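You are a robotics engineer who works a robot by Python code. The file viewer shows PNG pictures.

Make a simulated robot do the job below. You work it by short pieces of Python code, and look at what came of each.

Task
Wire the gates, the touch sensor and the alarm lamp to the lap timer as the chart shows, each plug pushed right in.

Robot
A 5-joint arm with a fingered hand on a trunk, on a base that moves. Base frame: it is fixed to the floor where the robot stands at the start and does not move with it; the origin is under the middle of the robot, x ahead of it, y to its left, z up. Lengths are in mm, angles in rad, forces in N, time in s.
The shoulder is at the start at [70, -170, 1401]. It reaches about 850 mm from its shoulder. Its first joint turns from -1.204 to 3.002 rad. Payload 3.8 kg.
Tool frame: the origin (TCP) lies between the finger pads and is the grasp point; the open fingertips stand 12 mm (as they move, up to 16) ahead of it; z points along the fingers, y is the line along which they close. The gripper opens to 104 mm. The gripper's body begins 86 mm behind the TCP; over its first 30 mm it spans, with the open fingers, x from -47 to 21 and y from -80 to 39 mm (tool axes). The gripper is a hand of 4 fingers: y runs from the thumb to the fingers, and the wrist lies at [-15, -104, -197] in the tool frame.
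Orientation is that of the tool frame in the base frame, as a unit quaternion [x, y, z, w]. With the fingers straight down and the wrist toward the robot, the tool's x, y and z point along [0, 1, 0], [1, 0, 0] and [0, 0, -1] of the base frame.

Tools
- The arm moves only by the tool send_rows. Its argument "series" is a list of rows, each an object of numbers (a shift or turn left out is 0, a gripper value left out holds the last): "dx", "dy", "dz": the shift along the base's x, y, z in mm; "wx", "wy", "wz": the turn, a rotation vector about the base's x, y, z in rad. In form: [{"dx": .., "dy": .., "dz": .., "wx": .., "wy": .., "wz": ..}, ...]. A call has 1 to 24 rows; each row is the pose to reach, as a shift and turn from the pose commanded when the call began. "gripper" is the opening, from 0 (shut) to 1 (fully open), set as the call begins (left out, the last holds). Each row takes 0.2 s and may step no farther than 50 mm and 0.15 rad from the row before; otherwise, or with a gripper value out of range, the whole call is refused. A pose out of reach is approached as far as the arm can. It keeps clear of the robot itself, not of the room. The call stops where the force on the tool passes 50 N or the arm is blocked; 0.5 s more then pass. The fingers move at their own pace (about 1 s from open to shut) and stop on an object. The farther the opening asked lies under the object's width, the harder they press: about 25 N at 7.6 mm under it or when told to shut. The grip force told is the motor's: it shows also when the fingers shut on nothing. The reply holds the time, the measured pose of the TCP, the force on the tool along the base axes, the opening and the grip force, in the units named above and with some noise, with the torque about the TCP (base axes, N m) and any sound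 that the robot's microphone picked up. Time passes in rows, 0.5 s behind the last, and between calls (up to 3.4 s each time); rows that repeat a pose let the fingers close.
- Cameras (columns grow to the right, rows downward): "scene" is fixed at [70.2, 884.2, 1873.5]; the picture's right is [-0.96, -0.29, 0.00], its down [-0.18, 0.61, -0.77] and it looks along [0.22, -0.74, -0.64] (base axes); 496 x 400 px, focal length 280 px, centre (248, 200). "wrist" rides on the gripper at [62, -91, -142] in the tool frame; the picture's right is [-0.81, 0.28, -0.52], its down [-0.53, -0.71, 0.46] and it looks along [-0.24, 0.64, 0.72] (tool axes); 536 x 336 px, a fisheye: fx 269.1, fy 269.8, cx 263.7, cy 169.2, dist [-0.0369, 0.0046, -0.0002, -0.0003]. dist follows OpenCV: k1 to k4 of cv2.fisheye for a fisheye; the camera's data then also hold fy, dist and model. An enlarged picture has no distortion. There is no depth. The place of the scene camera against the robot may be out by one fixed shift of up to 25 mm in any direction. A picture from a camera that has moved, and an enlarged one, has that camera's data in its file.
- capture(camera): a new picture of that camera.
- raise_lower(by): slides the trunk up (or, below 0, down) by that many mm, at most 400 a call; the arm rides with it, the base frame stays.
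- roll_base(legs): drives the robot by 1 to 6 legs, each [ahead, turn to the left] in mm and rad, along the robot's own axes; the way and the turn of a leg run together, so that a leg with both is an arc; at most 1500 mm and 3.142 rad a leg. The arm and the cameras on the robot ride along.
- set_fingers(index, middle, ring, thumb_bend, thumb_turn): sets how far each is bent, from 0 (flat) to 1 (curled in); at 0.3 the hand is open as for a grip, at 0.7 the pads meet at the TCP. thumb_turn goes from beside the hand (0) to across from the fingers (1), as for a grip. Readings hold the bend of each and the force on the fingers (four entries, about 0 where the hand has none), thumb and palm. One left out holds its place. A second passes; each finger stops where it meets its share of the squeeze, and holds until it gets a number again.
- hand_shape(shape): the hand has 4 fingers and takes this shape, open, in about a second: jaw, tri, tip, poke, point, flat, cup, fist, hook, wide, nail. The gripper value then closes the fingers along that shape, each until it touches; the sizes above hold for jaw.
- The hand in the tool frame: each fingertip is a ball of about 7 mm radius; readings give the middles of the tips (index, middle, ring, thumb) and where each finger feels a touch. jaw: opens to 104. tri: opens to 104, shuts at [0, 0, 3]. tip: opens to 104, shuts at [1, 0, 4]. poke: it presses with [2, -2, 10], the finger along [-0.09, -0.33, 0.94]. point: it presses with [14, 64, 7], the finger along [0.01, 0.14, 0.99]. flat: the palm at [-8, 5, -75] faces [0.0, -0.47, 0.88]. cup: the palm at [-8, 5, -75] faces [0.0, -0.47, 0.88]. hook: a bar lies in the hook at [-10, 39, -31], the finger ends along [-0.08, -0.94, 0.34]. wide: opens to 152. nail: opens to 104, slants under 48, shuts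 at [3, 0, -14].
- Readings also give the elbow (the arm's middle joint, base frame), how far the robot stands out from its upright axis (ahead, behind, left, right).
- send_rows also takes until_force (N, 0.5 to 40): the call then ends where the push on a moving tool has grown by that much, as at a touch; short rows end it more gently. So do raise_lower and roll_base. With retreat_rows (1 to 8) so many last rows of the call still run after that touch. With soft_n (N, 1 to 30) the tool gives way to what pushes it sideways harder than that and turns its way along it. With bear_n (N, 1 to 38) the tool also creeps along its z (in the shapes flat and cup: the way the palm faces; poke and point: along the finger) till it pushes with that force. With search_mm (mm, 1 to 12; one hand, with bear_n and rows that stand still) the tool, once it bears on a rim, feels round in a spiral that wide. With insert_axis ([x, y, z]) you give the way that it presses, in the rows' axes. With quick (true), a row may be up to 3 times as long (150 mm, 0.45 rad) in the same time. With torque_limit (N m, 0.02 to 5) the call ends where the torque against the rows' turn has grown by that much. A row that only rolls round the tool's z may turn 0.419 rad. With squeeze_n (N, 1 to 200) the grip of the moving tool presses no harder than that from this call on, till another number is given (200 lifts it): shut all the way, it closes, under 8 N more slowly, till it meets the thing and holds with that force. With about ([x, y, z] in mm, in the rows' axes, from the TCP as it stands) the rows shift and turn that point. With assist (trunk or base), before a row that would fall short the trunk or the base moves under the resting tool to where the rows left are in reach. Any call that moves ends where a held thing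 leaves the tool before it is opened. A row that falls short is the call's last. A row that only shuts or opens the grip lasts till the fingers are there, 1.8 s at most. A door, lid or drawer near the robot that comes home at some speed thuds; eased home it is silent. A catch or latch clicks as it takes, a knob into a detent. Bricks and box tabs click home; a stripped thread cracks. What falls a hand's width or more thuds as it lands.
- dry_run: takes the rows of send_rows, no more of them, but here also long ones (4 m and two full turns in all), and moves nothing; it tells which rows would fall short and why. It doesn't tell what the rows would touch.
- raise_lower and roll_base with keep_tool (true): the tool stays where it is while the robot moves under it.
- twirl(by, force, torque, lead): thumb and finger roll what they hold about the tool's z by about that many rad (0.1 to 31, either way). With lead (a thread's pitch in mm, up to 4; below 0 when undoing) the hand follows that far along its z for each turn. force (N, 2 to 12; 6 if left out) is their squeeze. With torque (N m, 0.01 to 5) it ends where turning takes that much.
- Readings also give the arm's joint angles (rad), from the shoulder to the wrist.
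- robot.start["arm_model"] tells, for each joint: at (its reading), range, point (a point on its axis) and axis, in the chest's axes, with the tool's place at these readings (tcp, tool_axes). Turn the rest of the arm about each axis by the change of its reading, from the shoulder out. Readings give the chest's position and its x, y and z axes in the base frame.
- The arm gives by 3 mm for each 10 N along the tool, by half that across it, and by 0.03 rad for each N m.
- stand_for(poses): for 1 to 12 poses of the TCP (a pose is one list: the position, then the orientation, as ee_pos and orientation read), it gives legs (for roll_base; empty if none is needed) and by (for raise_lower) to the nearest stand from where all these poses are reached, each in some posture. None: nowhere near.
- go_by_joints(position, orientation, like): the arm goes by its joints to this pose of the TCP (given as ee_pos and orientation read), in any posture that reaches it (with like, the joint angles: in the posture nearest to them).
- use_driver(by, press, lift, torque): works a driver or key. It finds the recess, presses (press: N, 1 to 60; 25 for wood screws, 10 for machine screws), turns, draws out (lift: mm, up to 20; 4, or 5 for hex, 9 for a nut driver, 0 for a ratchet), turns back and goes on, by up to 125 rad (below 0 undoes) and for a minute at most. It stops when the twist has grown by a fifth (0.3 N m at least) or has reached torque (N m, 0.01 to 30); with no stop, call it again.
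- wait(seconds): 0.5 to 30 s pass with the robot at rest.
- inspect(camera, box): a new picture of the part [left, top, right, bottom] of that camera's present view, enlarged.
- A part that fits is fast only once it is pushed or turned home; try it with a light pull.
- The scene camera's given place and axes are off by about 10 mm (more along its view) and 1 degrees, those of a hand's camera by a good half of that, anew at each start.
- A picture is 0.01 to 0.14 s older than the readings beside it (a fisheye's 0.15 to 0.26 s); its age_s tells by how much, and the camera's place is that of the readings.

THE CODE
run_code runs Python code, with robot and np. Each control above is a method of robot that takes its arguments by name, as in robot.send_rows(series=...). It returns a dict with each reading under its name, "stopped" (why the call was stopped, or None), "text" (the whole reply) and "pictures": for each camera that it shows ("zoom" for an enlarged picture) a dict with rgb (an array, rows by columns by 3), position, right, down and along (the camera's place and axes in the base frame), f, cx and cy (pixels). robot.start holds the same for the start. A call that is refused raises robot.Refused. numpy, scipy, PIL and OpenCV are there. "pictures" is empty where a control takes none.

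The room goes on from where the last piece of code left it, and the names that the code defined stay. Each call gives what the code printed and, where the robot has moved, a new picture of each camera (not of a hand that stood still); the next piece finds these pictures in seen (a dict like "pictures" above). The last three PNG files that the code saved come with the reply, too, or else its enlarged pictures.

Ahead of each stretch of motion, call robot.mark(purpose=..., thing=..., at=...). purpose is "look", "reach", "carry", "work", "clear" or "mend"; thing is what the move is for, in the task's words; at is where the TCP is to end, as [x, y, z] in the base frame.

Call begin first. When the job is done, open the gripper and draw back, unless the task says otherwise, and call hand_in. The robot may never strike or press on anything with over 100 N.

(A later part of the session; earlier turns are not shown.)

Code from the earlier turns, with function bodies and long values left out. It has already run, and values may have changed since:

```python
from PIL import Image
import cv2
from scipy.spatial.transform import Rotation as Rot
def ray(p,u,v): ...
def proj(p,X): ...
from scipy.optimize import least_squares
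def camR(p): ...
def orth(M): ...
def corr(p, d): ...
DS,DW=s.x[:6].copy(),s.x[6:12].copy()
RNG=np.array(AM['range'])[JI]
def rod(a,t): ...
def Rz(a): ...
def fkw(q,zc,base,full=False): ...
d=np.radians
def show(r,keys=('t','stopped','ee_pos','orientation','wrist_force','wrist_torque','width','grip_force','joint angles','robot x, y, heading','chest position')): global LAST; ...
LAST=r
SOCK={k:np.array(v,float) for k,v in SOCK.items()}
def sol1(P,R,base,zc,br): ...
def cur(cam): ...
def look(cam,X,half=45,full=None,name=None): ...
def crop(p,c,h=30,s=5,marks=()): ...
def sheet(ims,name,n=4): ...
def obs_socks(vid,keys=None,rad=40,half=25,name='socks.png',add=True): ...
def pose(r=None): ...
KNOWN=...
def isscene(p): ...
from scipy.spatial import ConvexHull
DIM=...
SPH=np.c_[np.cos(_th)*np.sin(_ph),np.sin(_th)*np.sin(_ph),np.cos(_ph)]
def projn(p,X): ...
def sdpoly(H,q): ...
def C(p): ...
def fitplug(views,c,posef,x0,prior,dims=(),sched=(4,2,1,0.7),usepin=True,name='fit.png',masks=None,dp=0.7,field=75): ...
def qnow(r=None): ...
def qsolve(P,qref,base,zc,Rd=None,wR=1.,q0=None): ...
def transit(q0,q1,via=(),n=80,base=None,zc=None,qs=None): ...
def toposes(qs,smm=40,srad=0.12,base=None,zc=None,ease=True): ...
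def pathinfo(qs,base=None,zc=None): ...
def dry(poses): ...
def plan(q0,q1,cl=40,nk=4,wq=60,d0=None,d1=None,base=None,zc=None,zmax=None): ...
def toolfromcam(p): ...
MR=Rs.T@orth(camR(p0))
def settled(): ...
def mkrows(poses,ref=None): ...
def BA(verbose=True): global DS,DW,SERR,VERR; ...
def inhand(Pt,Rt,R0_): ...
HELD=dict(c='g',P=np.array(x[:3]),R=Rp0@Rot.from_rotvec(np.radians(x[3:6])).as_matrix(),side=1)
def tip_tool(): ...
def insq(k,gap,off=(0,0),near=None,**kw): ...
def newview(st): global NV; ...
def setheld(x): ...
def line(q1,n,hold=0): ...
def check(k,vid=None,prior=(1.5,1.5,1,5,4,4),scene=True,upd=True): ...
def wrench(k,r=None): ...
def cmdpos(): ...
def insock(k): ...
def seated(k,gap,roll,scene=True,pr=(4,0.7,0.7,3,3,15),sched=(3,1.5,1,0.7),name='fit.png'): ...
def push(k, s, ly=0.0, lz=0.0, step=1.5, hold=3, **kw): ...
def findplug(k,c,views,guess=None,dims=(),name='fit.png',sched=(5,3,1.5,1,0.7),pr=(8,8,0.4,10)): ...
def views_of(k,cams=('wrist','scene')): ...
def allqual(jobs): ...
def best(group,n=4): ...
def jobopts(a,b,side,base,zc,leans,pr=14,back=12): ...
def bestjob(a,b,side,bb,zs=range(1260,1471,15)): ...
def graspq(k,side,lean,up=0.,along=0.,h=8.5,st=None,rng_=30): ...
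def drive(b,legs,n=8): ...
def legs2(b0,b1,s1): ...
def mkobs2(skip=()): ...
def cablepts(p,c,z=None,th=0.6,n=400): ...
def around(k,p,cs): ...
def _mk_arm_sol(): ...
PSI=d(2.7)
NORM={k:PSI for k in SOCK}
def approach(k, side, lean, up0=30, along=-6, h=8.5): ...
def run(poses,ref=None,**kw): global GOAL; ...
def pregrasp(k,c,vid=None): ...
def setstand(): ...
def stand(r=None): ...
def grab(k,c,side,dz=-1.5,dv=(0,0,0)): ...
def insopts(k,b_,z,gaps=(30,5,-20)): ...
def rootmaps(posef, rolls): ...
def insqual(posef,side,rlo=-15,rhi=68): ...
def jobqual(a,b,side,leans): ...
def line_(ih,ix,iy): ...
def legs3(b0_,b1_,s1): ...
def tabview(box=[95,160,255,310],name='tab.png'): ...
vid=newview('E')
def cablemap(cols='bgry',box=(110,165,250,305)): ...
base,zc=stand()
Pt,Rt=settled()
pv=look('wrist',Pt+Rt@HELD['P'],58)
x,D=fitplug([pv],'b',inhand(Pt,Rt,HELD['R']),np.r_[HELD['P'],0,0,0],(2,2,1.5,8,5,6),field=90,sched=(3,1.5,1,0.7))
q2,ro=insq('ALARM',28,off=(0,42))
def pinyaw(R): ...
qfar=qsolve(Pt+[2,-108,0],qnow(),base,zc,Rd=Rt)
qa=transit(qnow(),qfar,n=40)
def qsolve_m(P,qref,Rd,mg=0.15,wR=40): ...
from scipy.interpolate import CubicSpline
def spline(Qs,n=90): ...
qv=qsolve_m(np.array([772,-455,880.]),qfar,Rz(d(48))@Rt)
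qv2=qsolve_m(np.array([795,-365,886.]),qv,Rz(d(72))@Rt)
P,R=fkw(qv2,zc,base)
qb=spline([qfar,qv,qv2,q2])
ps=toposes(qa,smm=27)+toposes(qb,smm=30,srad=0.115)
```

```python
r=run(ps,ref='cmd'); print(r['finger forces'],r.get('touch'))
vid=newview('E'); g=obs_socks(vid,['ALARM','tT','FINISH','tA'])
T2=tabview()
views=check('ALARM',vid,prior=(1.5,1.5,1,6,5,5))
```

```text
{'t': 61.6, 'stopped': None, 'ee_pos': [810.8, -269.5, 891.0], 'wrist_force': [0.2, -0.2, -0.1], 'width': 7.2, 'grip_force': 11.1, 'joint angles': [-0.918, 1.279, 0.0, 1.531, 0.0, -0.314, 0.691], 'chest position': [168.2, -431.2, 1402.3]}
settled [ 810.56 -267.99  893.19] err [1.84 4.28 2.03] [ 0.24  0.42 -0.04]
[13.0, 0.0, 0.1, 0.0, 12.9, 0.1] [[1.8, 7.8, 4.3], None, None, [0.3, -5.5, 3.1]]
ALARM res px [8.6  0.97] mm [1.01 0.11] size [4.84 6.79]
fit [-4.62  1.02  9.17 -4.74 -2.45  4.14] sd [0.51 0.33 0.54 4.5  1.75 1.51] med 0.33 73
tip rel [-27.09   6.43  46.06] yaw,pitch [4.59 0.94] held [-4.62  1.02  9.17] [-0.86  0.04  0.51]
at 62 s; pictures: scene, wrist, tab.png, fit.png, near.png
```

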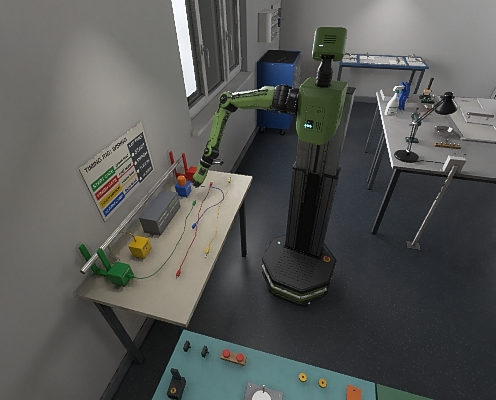

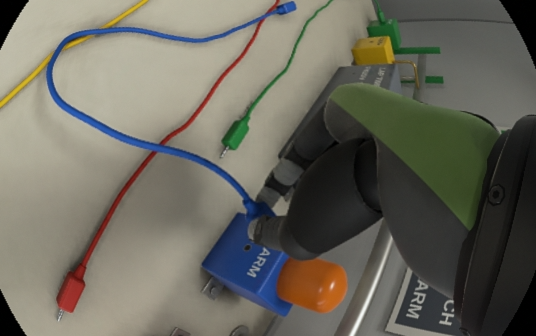

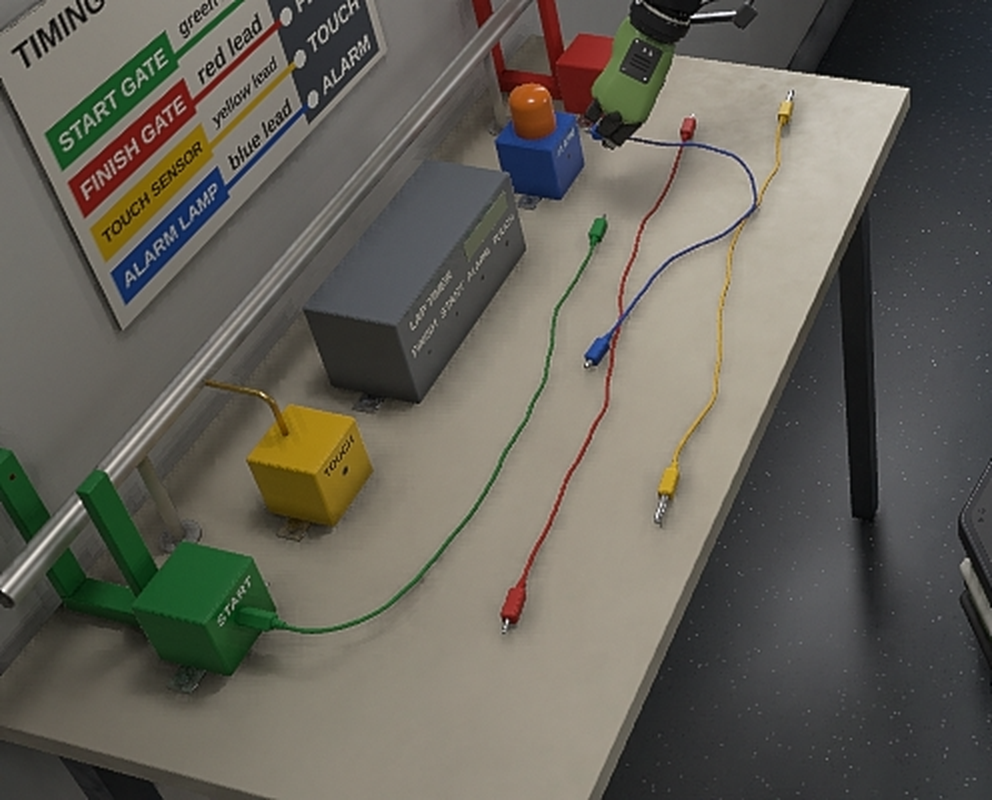

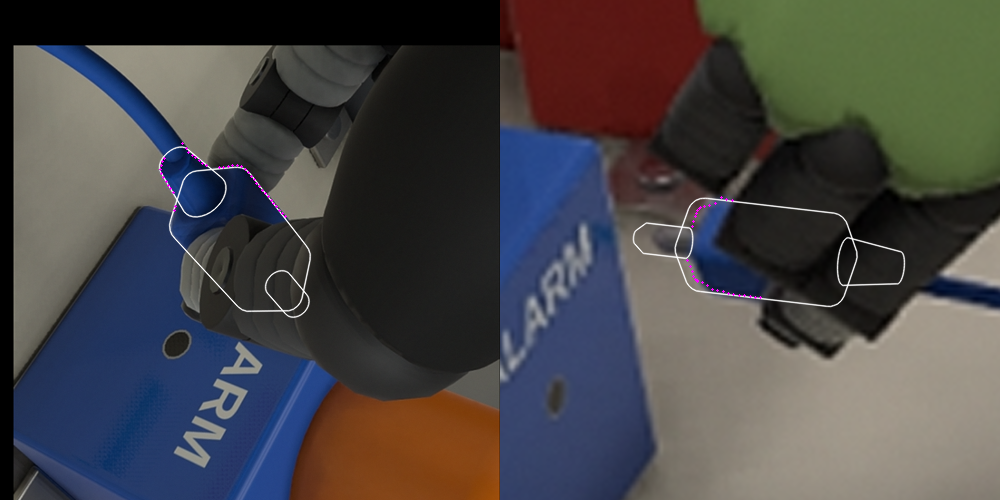

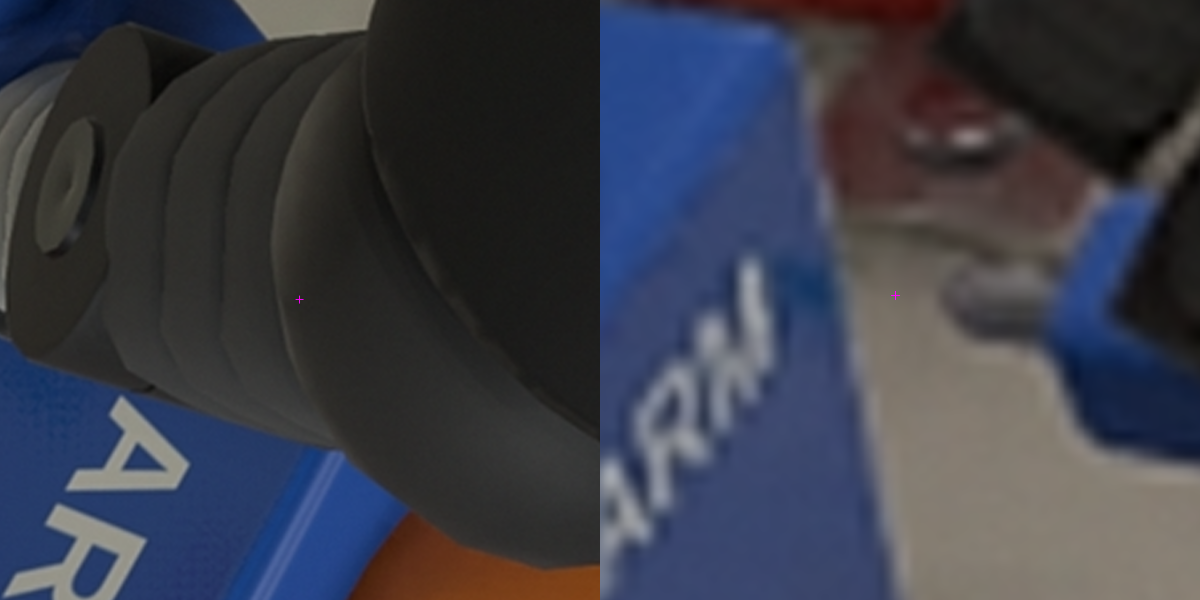

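```python
P,R=pose(); print(LAST['pictures'].keys())
for nm,p in list(LAST['pictures'].items())+[('now',cur('wrist'))]:
    if not isscene(p): print(nm,R.T@(p['position']-P),np.degrees(Rot.from_matrix(R.T@orth(camR(p))@MR.T).as_rotvec()))
print({k:np.r_[np.degrees(v[:3]),v[3:]].round(1).tolist() for k,v in VERR.items()})
Pt,Rt=settled(); ps_=views[1]; Cp=C(ps_); im=np.array(ps_['rgb']); im=cv2.resize(im,None,fx=2,fy=2,interpolation=cv2.INTER_CUBIC)
for t_ in LAST['fingertips']:
    uv=projn(Cp,Pt+Rt@np.array(t_)+SPH*7)*2+0.5; cv2.polylines(im,[np.round(uv[ConvexHull(uv).vertices]).astype(np.int32)],True,(255,0,255),1)
cv2.drawMarker(im,tuple(np.round(proj(Cp,SOCK['ALARM'])*2-0.5).astype(int)),(0,255,0),cv2.MARKER_CROSS,9)
Image.fromarray(im).save('sc.png')
```

```text
dict_keys([])
now [  62.23  -89.69 -142.28] [-0.01  0.02  0.01]
{'w0': [0.1, 0.1, -0.0, 0.2, -0.2, -0.3], 'w1': [-0.1, -0.0, -0.1, -0.4, 0.1, 0.7], 'w10': [0.1, 0.0, -0.0, 0.0, -0.5, -0.3], 'w11': [-0.1, -0.0, -0.0, -0.0, 0.3, 0.2], 'w2': [-0.0, -0.0, 0.1, -0.7, -0.3, 0.8], 'w3': [-0.0, -0.0, -0.0, 0.1, 0.5, -0.5], 'w4': [0.0, -0.0, 0.0, 0.6, -0.0, -0.6], 'w6': [-0.0, -0.0, -0.0, -0.3, 0.2, -0.1], 'w7': [0.0, -0.1, 0.1, 0.4, -0.4, 0.0], 'w8': [0.0, -0.1, -0.1, -0.9, 0.0, 0.3], 'w9': [-0.1, 0.1, 0.1, 0.7, 0.4, -0.3]}
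at 62 s; pictures: sc.png
```

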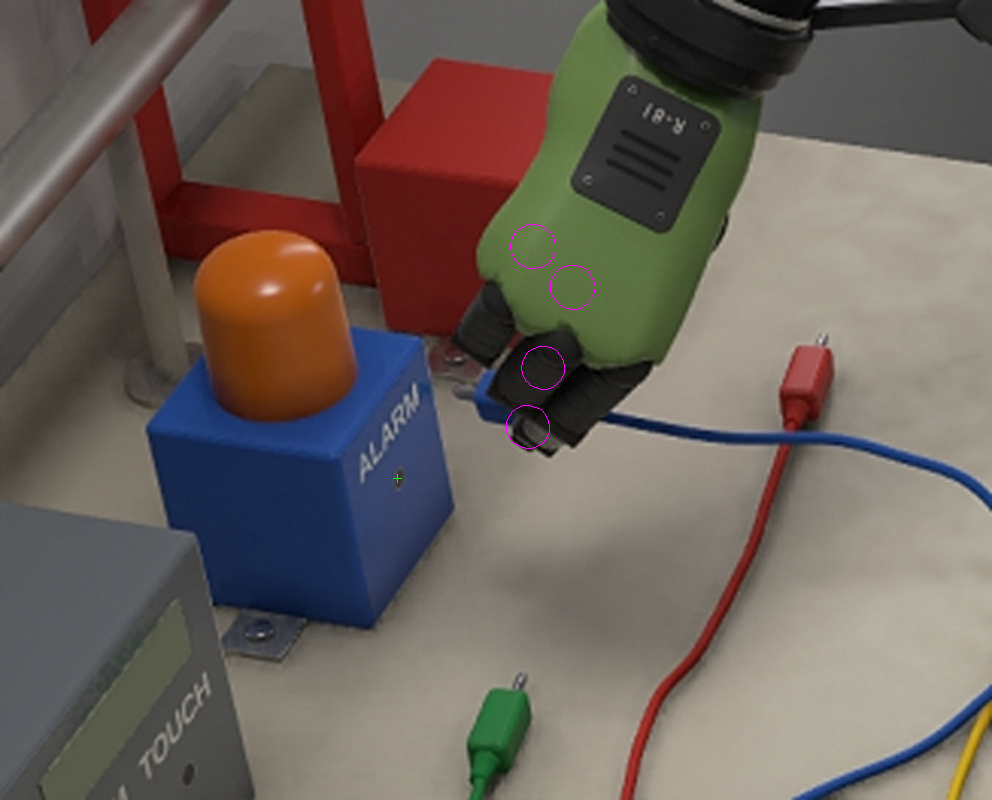

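```python
Pold,Rold=settled(); MP=np.array([62.,-91,-142]); Pt,Rt=settled(); HELD['P']=Rt.T@(Pold+Rold@HELD['P']-Pt)
# fingertip constraints of the start, re-expressed with the camera-derived hand pose
Ps,Rs=toolfromcam(robot.start['pictures']['wrist'])
for i,j in ((2,0),(3,1),(4,3)): KNOWN[i]=(Ps+Rs@np.array(robot.start['fingertips'][j]),)+KNOWN[i][1:]
s=BA()
def rect(p,k,dl=np.zeros(3),ppm=6,ur=(-50,50),vr=(-48,36)):
    U=Rz(NORM[k]); us=np.arange(ur[1],ur[0],-1/ppm); vs_=np.arange(vr[1],vr[0],-1/ppm); Cp=corr(p,DS if isscene(p) else DW)
    X=SOCK[k]-dl+us[None,:,None]*U[:,1]+vs_[:,None,None]*U[:,2]; uv=projn(Cp,X.reshape(-1,3)).reshape(len(vs_),len(us),2).astype(np.float32)
    return cv2.remap(np.asarray(p['rgb']),uv[...,0],uv[...,1],cv2.INTER_LINEAR)
def sockdelta(k,uv,p):
    # hand's true place minus its reported place, across the ray to the socket
    o,dr=ray(corr(p,DW),*uv); v=SOCK[k]-o; return v-dr*(v@dr),dr
def jointfit(k,d0,dr,prior=(2,1,2,6,5,5),st=1.5,tipuv=None,scene=None,mask=None,upd=True):
    Pt,Rt=settled(); Xc=Pt+Rt@(HELD['P']+HELD['R'][:,0]*6); views=[look('wrist',Xc,60),scene or look('scene',Xc,22)]; f0=inhand(Pt,Rt,HELD['R'])
    def f(x,p):
        P,R=f0(x); return (P+d0+dr*x[6] if isscene(p) else P),R
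    x,D=fitplug(views,HELD['c'],f,np.r_[HELD['P'],0,0,0,0],np.r_[prior,st],field=80,sched=(4,2.5,1.5,1,0.7),masks=mask)
    if upd: setheld(x)
    dl=d0+dr*x[6]; U=Rz(NORM[k]); a=U.T@Rt@HELD['R'][:,0]; tip=Pt+Rt@tip_tool()+dl
    print('delta',dl,'tip rel',U.T@(tip-SOCK[k]),'yaw,pitch',np.degrees([np.arctan2(a[1],a[0]),np.arcsin(a[2])]),'held',HELD['P'],HELD['R'][:,0])
    p=views[1]; Cp=C(p); c=proj(Cp,tip); Image.fromarray(crop(p,c,50,7,[c-0.5,proj(Cp,SOCK[k])-0.5])).save('near.png')
    return dl,views
o=g['ALARM']; d0,dr=sockdelta('ALARM',o[2],o[1]); print(d0,dr)
dl,views=jointfit('ALARM',d0,dr)
pface=look('wrist',SOCK['ALARM']+[0,-8,-8],62); REF={'ALARM':rect(pface,'ALARM',dl)}; Image.fromarray(REF['ALARM']).save('rect.png')
```

```text
cost 33.1 n 210 max 1.8 DS [-0.4  -1.63 -0.01] [-20.93  -1.    -7.94] DW [-0.73 -0.65  0.38] [3.51 1.21 7.05] sd [0.14 0.13 0.11] [0.68 0.64 0.56]
START [840.4 369.5 841.8]; TOUCHs [848.  210.  841.6]; tF [855.5  53.7 841.7]; tS [858.1  -2.2 841.6]; tA [860.7 -58.2 841.6]; tT [ 863.2 -114.1  841.5]; ALARM [ 871.2 -269.5  841.7]; FINISH [ 877.8 -428.8  841.7]
{'A': [0.1, 0.2, -1.8], 'B': [-3.6, -3.7, -0.6], 'C': [0.8, -1.3, -0.5], 'D': [2.0, 0.3, -0.9], 'E': [0.0, 0.0, 0.0]}
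timer yaw 2.61 56.0
[-0.19  0.03 -0.2 ] [ 0.72  0.28 -0.63]
fit [-4.25  0.21  6.91 -1.66  2.4   2.84 -1.36] sd [0.49 0.56 0.84 4.43 1.27 1.27 1.1 ] med 0.18 66
delta [-1.17 -0.36  0.66] tip rel [-30.13   6.2   45.3 ] yaw,pitch [ 6.57 -2.21] held [-4.25  0.21  6.91] [-0.83  0.09  0.55]
at 62 s; pictures: fit.png, near.png, rect.png
```

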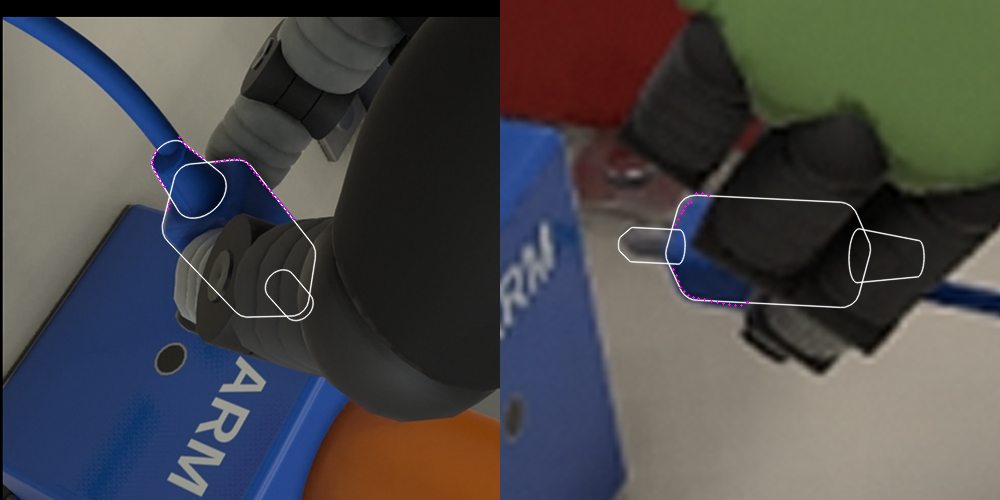

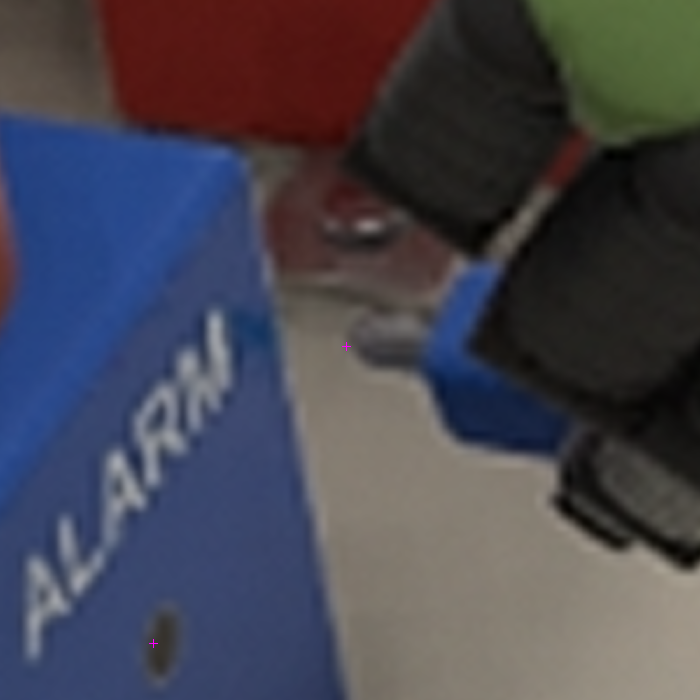

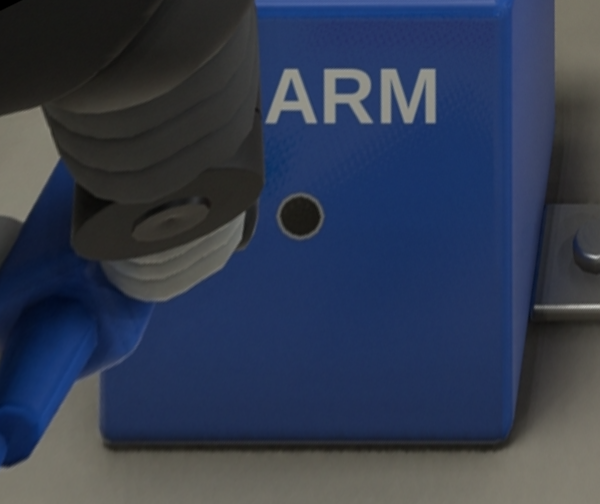

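```python
def goto_gap(k,gap,dl,n=6,via=None,**kw):
    base,zc=stand(); keep=SOCK[k].copy(); SOCK[k]=keep-dl
    try: q,ro=insq(k,gap,**kw)
    finally: SOCK[k]=keep
    if via is None: return line(q,n),q
    Pq=fkw(q,zc,base)[0]; qs=transit(qsolve(settled()[0],qnow(),base,zc,Rd=settled()[1]),q,via=[Pq+Rz(NORM[k])@np.array(via)],n=30); return toposes(qs,smm=13,srad=0.05),q
ps,q=goto_gap('ALARM',3.5,dl,via=[-14,1,8]); print(q); dry(ps)
robot.mark(purpose='work',thing='blue plug into ALARM lamp',at=ps[-1][0].round().tolist())
r=run(ps); print(r['finger forces'],r.get('touch'),r['fingertips'][0],r['fingertips'][3])
def faceview(k,dl=np.zeros(3),cen=(0,-12,-14),half=75):
    p=look('wrist',SOCK[k]+np.array(cen),half); im=rect(p,k,dl); sheet([REF[k],im,(REF[k]//2+im//2)],'rect.png',3); return p,im
pf,imf=faceview('ALARM',dl)
dl2,views=jointfit('ALARM',dl,dr,prior=(1,0.7,1,5,4,4),st=1.0,upd=False)
```

```text
[-0.61  0.98  1.24 -0.16  0.45]
7 rows: would fall short: row 2, 3, 4, 5, 6, 7 (row 2: the arm can't take that pose from this posture; short by 4.0 mm and 0.035 rad; no clear posture reaches the last pose from here; with assist the robot looks for a place from which the rows are in reach)
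fingertips at the last pose, as now bent (base frame): [[838.0, -263.0, 839.0], [809.0, -269.0, 899.0], [819.0, -270.0, 914.0], [835.0, -285.0, 843.0]
{'t': 63.2, 'stopped': None, 'ee_pos': [809.7, -269.0, 884.7], 'wrist_force': [-0.4, -0.1, -0.3], 'width': 7.6, 'grip_force': 11.3, 'joint angles': [-0.878, 1.23, 0.0, 1.51, 0.0, -0.307, 0.663], 'chest position': [168.2, -431.1, 1402.2]}
settled [ 811.37 -267.62  884.81] err [-25.54   2.4   40.28] [-7.06  1.41  5.37]
[11.2, 0.1, 0.0, 0.0, 11.2, 0.0] [[2.1, 8.5, 5.0], None, None, [0.9, -5.8, 3.3]] [1.6, 12.3, 4.6] [0.9, -11.0, 2.8]
fit [-3.32 -0.22  7.58  0.6   2.92 -4.43 -0.3 ] sd [0.28 0.38 0.56 3.64 0.82 1.03 0.73] med 0.11 66
delta [-1.39 -0.44  0.84] tip rel [-29.24   6.05  39.59] yaw,pitch [ 5.27 -2.06] held [-4.25  0.21  6.91] [-0.83  0.09  0.55]
at 63 s; pictures: scene, wrist, rect.png, fit.png, near.png
```

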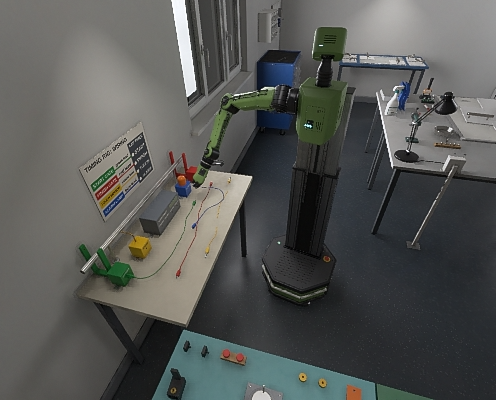

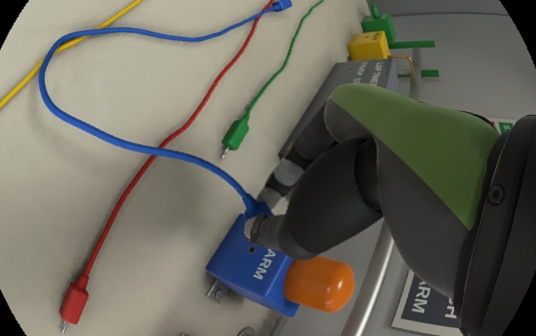

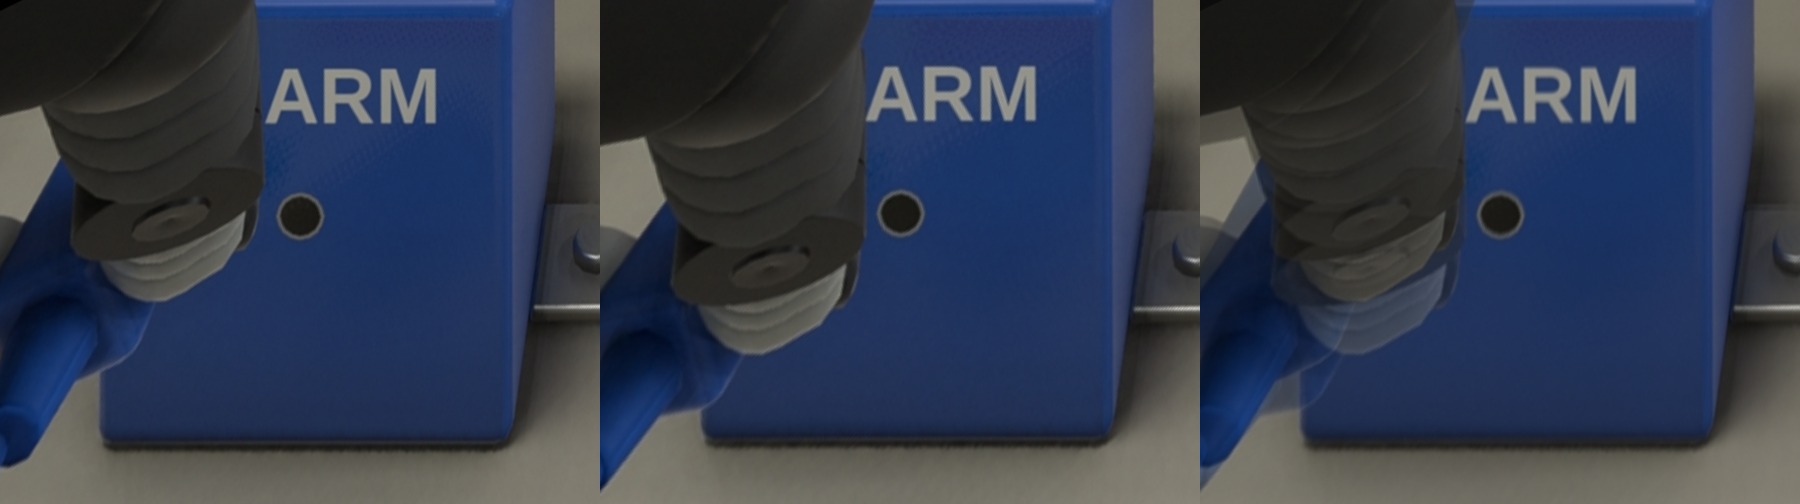

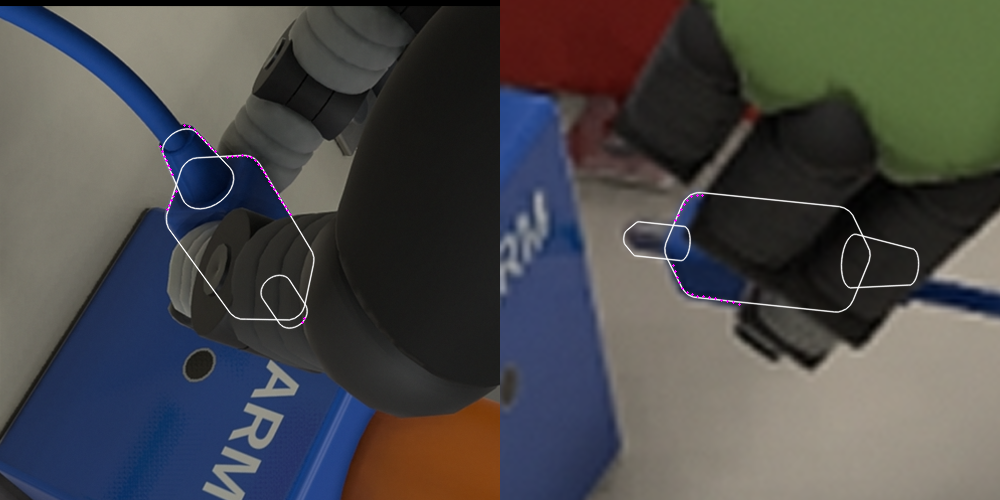

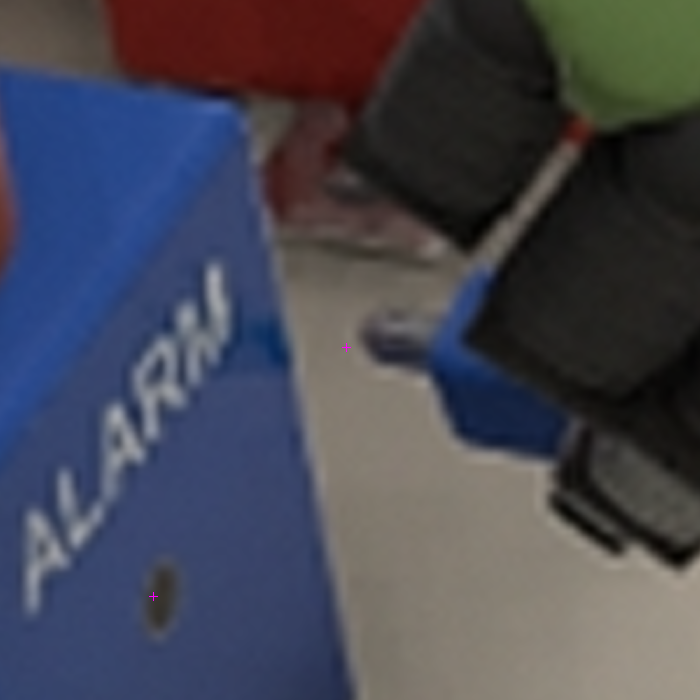

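```python
import re,ast
print(r['text'][:600])
def drytips(**row):
    t=robot.dry_run(series=[row])['text']; return np.array(ast.literal_eval(re.search(r'\[\[.*\]\]',t).group(0)))
def cmdpose(m=8):
    T=np.mean([drytips(dx=o,dy=o,dz=o)-o for o in (np.arange(m)+0.5)/m-0.5],0); t=np.array(LAST['fingertips'])
    Rr,_=Rot.align_vectors(T-T.mean(0),t-t.mean(0)); R=Rr.as_matrix(); return T.mean(0)-R@t.mean(0),R,(T-T.mean(0))-(t-t.mean(0))@R.T
Pc,Rc,e=cmdpose(); Pt,Rt=settled(); print(Pc-Pt,np.degrees(Rot.from_matrix(Rc@Rt.T).as_rotvec()),e.round(2))
base,zc=stand(); Pf,Rf=fkw(qnow(),zc,base); print('fk-settled',Pf-Pt,np.degrees(Rot.from_matrix(Rf@Rt.T).as_rotvec()),'r',np.degrees(sol1(Pt,Rt,base,zc,0)[1]),np.degrees(sol1(Pc,Rc,base,zc,0)[1]))
n=Rz(PSI)[:,0]
for a in (-8,-6,-4,-3,-2,-1,0,1,2,3,4,6,8):
    w=n*d(a); print(a,round(float(np.degrees(sol1(Pc,rod(n,d(a))@Rc,base,zc,0)[1])),2),robot.dry_run(series=[dict(wx=w[0],wy=w[1],wz=w[2])])['text'].split('\n')[0][:170])
```

```text
t: 63.2
ee_pos: [809.7, -269.0, 884.7]
orientation: [-0.059, 0.953, -0.103, 0.279]
wrist_force: [-0.4, -0.1, -0.3]
wrist_torque: [0.01, 0.01, -0.02]
width: 7.6
grip_force: 11.3
shape: tip
bend: [0.65, 1.0, 1.0, 0.67, 1.0]
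finger forces: [11.2, 0.1, 0.0, 0.0, 11.2, 0.0]
fingertips: [[1.6, 12.3, 4.6], [-8.6, -1.9, -58.7], [-25.5, -4.2, -65.8], [0.9, -11.0, 2.8]]
touch: [[2.1, 8.5, 5.0], -, -, [0.9, -5.8, 3.3]]
joint angles: [-0.878, 1.23, 0.0, 1.51, 0.0, -0.307, 0.663]
elbow: [652.4, -496.1, 1306.0]
out of reach, approached as far as the arm can: row 2 (row 2: the arm can't take that pose from t
[-1.25 -3.42  0.59] [-0.11 -0.89 -0.79] [[ 0.23 -0.13  0.04]
 [-0.24 -0.28  0.24]
 [ 0.11  0.3   0.02]
 [-0.1   0.11 -0.3 ]]
fk-settled [-1.89 -3.4   2.09] [-0.17 -0.01 -0.14] r 1.0549951738325327 -0.05946147984301962
-8 9.88 would fall short: row 1 (row 1: the arm can't take that pose from this posture; short by 0.0 mm and 0.14 rad; no clear posture reaches the last pose from here; with assis
-6 7.41 would fall short: row 1 (row 1: the arm can't take that pose from this posture; short by 1.0 mm and 0.105 rad; no clear posture reaches the last pose from here; with assi
-4 4.9 would fall short: row 1 (row 1: the arm can't take that pose from this posture; short by 0.0 mm and 0.07 rad; no clear posture reaches the last pose from here; with assis
-3 3.65 every row is in reach
-2 2.4 every row is in reach
-1 1.16 every row is in reach
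0 -0.06 every row is in reach
1 -1.27 every row is in reach
2 -2.45 every row is in reach
3 -3.62 every row is in reach
4 -4.75 would fall short: row 1 (row 1: the arm can't take that pose from this posture; short by 1.0 mm and 0.07 rad; no clear posture reaches the last pose from here; with assis
6 -6.95 would fall short: row 1 (row 1: the arm can't take that pose from this posture; short by 2.0 mm and 0.087 rad; the last pose is in reach with the trunk moved by 50.0 mm; 
8 -9.03 would fall short: row 1 (row 1: the arm can't take that pose from this posture; short by 1.0 mm and 0.14 rad; no clear posture reaches the last pose from here; it does wi
at 63 s; pictures: scene, wrist
```

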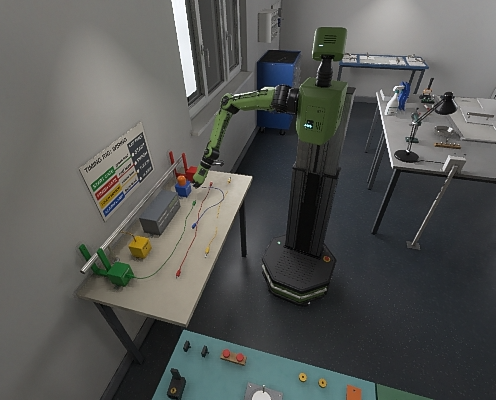

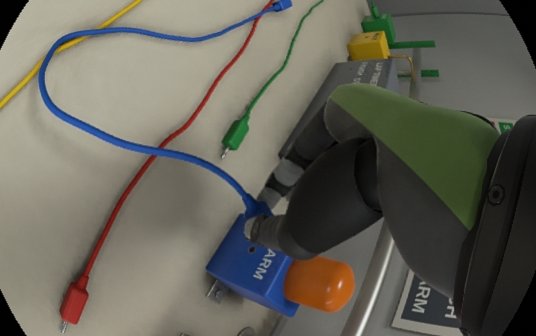

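```python
def sync():
    global CMD
    CMD=(cmdpos(),settled()[1])
def Eoff(): return settled()[0]-CMD[0]
def dry(poses,quiet=False):
    t=robot.dry_run(series=mkrows(poses,CMD))['text'].split('\n')[0]; ok='every row' in t
    if not(ok and quiet): print(len(poses),'rows:',t[:300])
    return ok
def run(poses,**kw):
    global CMD
    assert dry(poses,True),'not run'
    r=robot.send_rows(series=mkrows(poses,CMD),**kw); show(r,('t','stopped','ee_pos','wrist_force','width','grip_force','joint angles','chest position'))
    if r['stopped'] or 'out of reach' in r['text']: print('SHORT/STOP'); sync()
    else: CMD=poses[-1]
    P,R=settled(); print('settled',P,'minus cmd',P-CMD[0],np.degrees(Rot.from_matrix(R@CMD[1].T).as_rotvec()))
    for l in r['text'].split('\n'):
        if 'heard' in l: print(l)
    return r
def qcmd():
    base,zc=stand(); return qsolve(CMD[0],qnow(),base,zc,Rd=CMD[1])
def line(q1,n,hold=0):
    base,zc=stand(); Pa,Ra=CMD; Pb,Rb=fkw(q1,zc,base); w=Rot.from_matrix(Rb@Ra.T).as_rotvec()
    ts=[0.5-0.5*np.cos(np.pi*(i+1)/n) for i in range(n)]
    return [(Pa+(Pb-Pa)*t,Rot.from_rotvec(w*t).as_matrix()@Ra) for t in ts]+[(Pb,Rb)]*hold
def goto_gap(k,gap,dl,n=6,via=None,**kw):
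    base,zc=stand(); keep=SOCK[k].copy(); SOCK[k]=keep-dl-Eoff()
    try: q,ro=insq(k,gap,**kw)
    finally: SOCK[k]=keep
    if via is None: return line(q,n),q
    Pq=fkw(q,zc,base)[0]; return toposes(transit(qcmd(),q,via=[Pq+Rz(NORM[k])@np.array(via)],n=30),smm=13,srad=0.05),q
sync(); print(Eoff())
vid=newview('E'); g=obs_socks(vid,['ALARM']); o=g['ALARM']; d0,dr=sockdelta('ALARM',o[2],o[1])
dl,views=jointfit('ALARM',d0-1.5*dr,dr,prior=(1,0.7,1,5,4,4),st=1.0)
ps,q=goto_gap('ALARM',3.5,dl,via=[-14,1,8]); print(q); dry(ps)
```

```text
[ 1.65  3.24 -0.37]
ALARM res px [4.23 2.76] mm [0.49 0.32] size [4.95 6.74]
fit [-3.33 -0.19  7.61  0.01  2.79 -4.6  -0.22] sd [0.29 0.38 0.56 3.75 0.82 1.04 0.73] med 0.12 66
delta [-1.64 -0.49  0.6 ] tip rel [-29.81   3.13  37.81] yaw,pitch [ 0.05 -3.39] held [-3.33 -0.19  7.61] [-0.81  0.01  0.59]
[-0.63  0.99  1.24 -0.13  0.36]
6 rows: every row is in reach
at 63 s; pictures: scene, wrist, socks.png, fit.png, near.png
```

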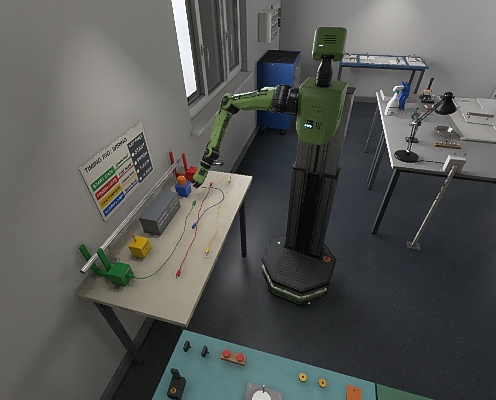

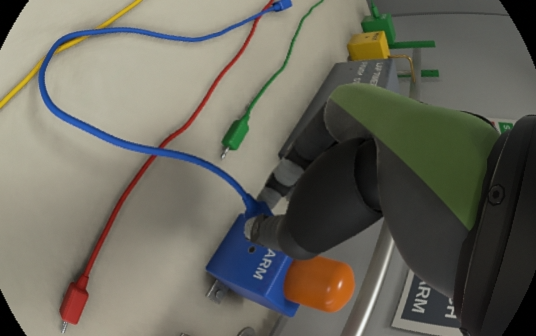

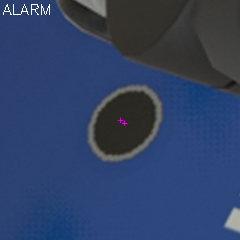

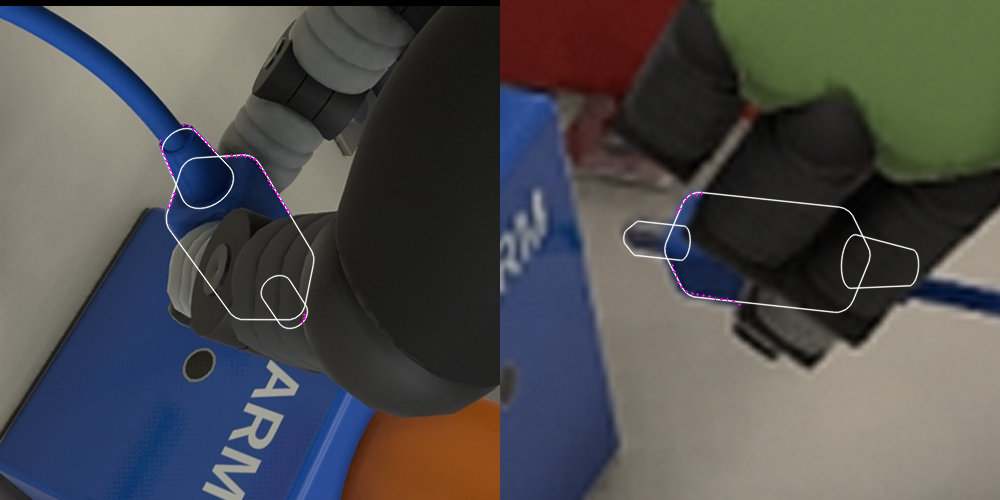

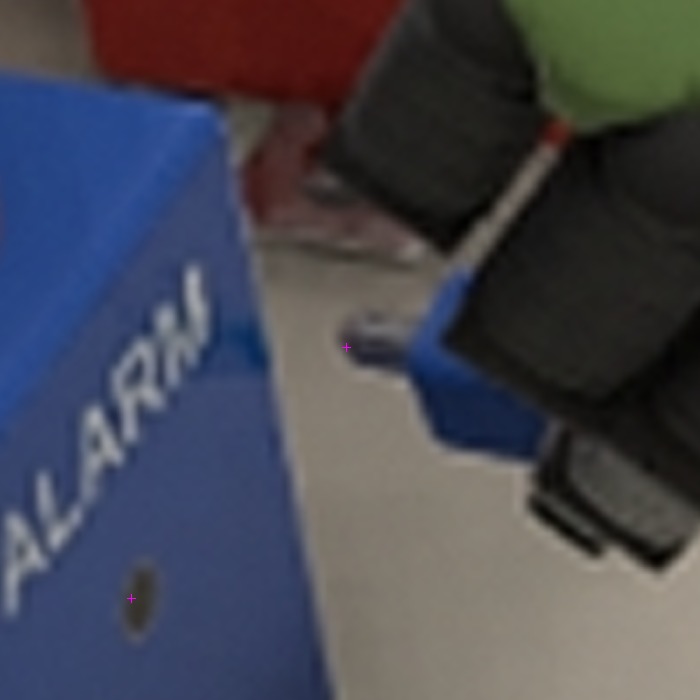

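```python
def jointfit(k,d0,dr,prior=(2,1,2,6,5,5),st=1.5,scene=True,upd=True,sched=(3,2,1.5,1,0.7),field=56):
    Pt,Rt=settled(); Xc=Pt+Rt@(HELD['P']-HELD['R'][:,0]*(8 if HELD['side']<0 else -6)); views=[look('wrist',Xc,40 if HELD['side']<0 else 58)]+([look('scene',Xc,22)] if scene else []); f0=inhand(Pt,Rt,HELD['R'])
    def f(x,p):
        P,R=f0(x); return (P+d0+dr*x[6] if isscene(p) else P),R
    masks=[None,None]
    if HELD['side']<0:
        Cp=C(views[0]); th=np.array(LAST['fingertips'][3]); pts=np.vstack([th+SPH*7.3,th+[0,-9,-18]+SPH*11,th+[0,-18,-50]+SPH*13]); uv=projn(Cp,Pt+pts@Rt.T); H=uv[ConvexHull(uv).vertices]
        masks[0]=lambda q:sdpoly(H,q)>2
    x,D=fitplug(views,HELD['c'],f,np.r_[HELD['P'],0,0,0,0],np.r_[prior,st],field=field if HELD['side']<0 else 85,sched=sched,masks=masks,usepin=HELD['side']>0)
    if upd: setheld(x)
    dl=d0+dr*x[6]; U=Rz(NORM[k]); Pp,Rp=f0(x); a=U.T@Rp[:,0]; D=DIM[HELD['c']]; tip=Pp+Rp[:,0]*(D['la']+D['lp'])+dl
    print('delta',dl,'tip rel',U.T@(tip-SOCK[k]),'yaw,pitch',np.degrees([np.arctan2(a[1],a[0]),np.arcsin(a[2])]),'held',Rt.T@(Pp-Pt),Rt.T@Rp[:,0],'touch',LAST.get('touch'))
    if scene:
        p=views[1]; Cp=C(p); c=proj(Cp,tip); Image.fromarray(crop(p,c,50,7,[c-0.5,proj(Cp,SOCK[k])-0.5])).save('near.png')
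    return dl,views
dl,views=jointfit('ALARM',d0-1.5*dr,dr,prior=(1,0.7,1,6,5,5),st=1.0)
```

```text
fit [-3.42 -0.3   7.68  1.43 -0.95 -1.64 -0.05] sd [0.37 0.39 0.58 3.86 1.29 1.46 0.74] med 0.06 60
delta [-1.51 -0.44  0.49] tip rel [-29.55   2.51  38.31] yaw,pitch [-1.26 -2.02] held [-3.42 -0.3   7.68] [-0.82 -0.02  0.57] touch [[2.1, 8.5, 5.0], None, None, [0.9, -5.8, 3.3]]
at 63 s; pictures: fit.png, near.png
```

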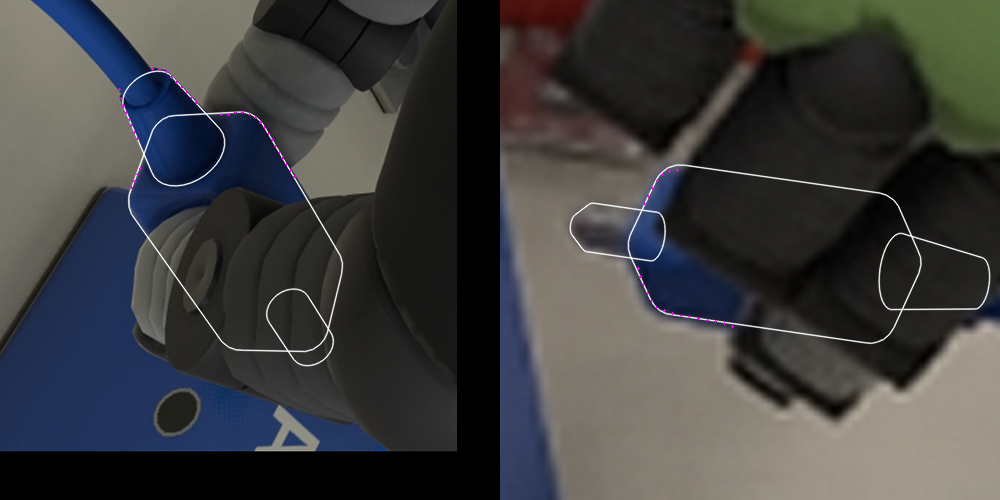

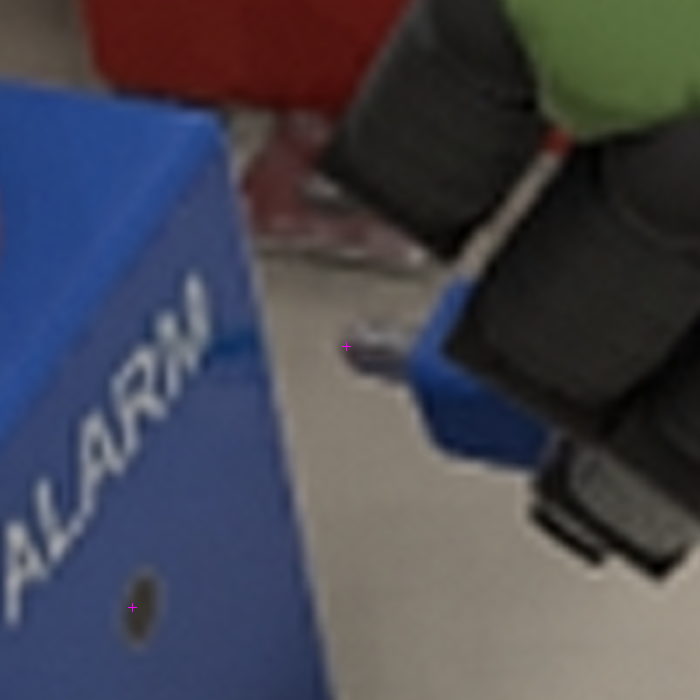

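```python
REF['ALARM']=rect(look('wrist',SOCK['ALARM']+[0,-8,-8],62),'ALARM',dl)
ps,q=goto_gap('ALARM',3.5,dl,via=[-14,1,8]); r=run(ps)
pf,imf=faceview('ALARM',dl)
dl2,views=jointfit('ALARM',dl,dr,prior=(0.7,0.7,0.7,5,3,3),st=0.7,upd=False)
```

```text
{'t': 65.2, 'stopped': None, 'ee_pos': [834.9, -273.1, 845.5], 'wrist_force': [-0.8, 1.0, -0.4], 'width': 7.6, 'grip_force': 11.5, 'joint angles': [-0.654, 1.002, 0.0, 1.229, 0.0, -0.07, 0.387], 'chest position': [168.2, -431.1, 1402.2]}
settled [ 836.06 -272.67  845.59] minus cmd [ 0.3   0.65 -0.41] [-0.36  0.14  0.18]
fit [-3.83  0.09  7.8  -0.77  0.16  1.48  0.33] sd [0.37 0.39 0.52 3.57 1.39 1.44 0.65] med 0.13 49
delta [-1.27 -0.35  0.3 ] tip rel [-4.3  -1.35 -0.27] yaw,pitch [ 1.62 -0.58] held [-3.83  0.09  7.8 ] [-0.82  0.    0.57] touch [[0.8, 8.3, 5.3], None, None, [1.3, -6.8, 2.7]]
at 65 s; pictures: scene, wrist, rect.png, fit.png, near.png
```

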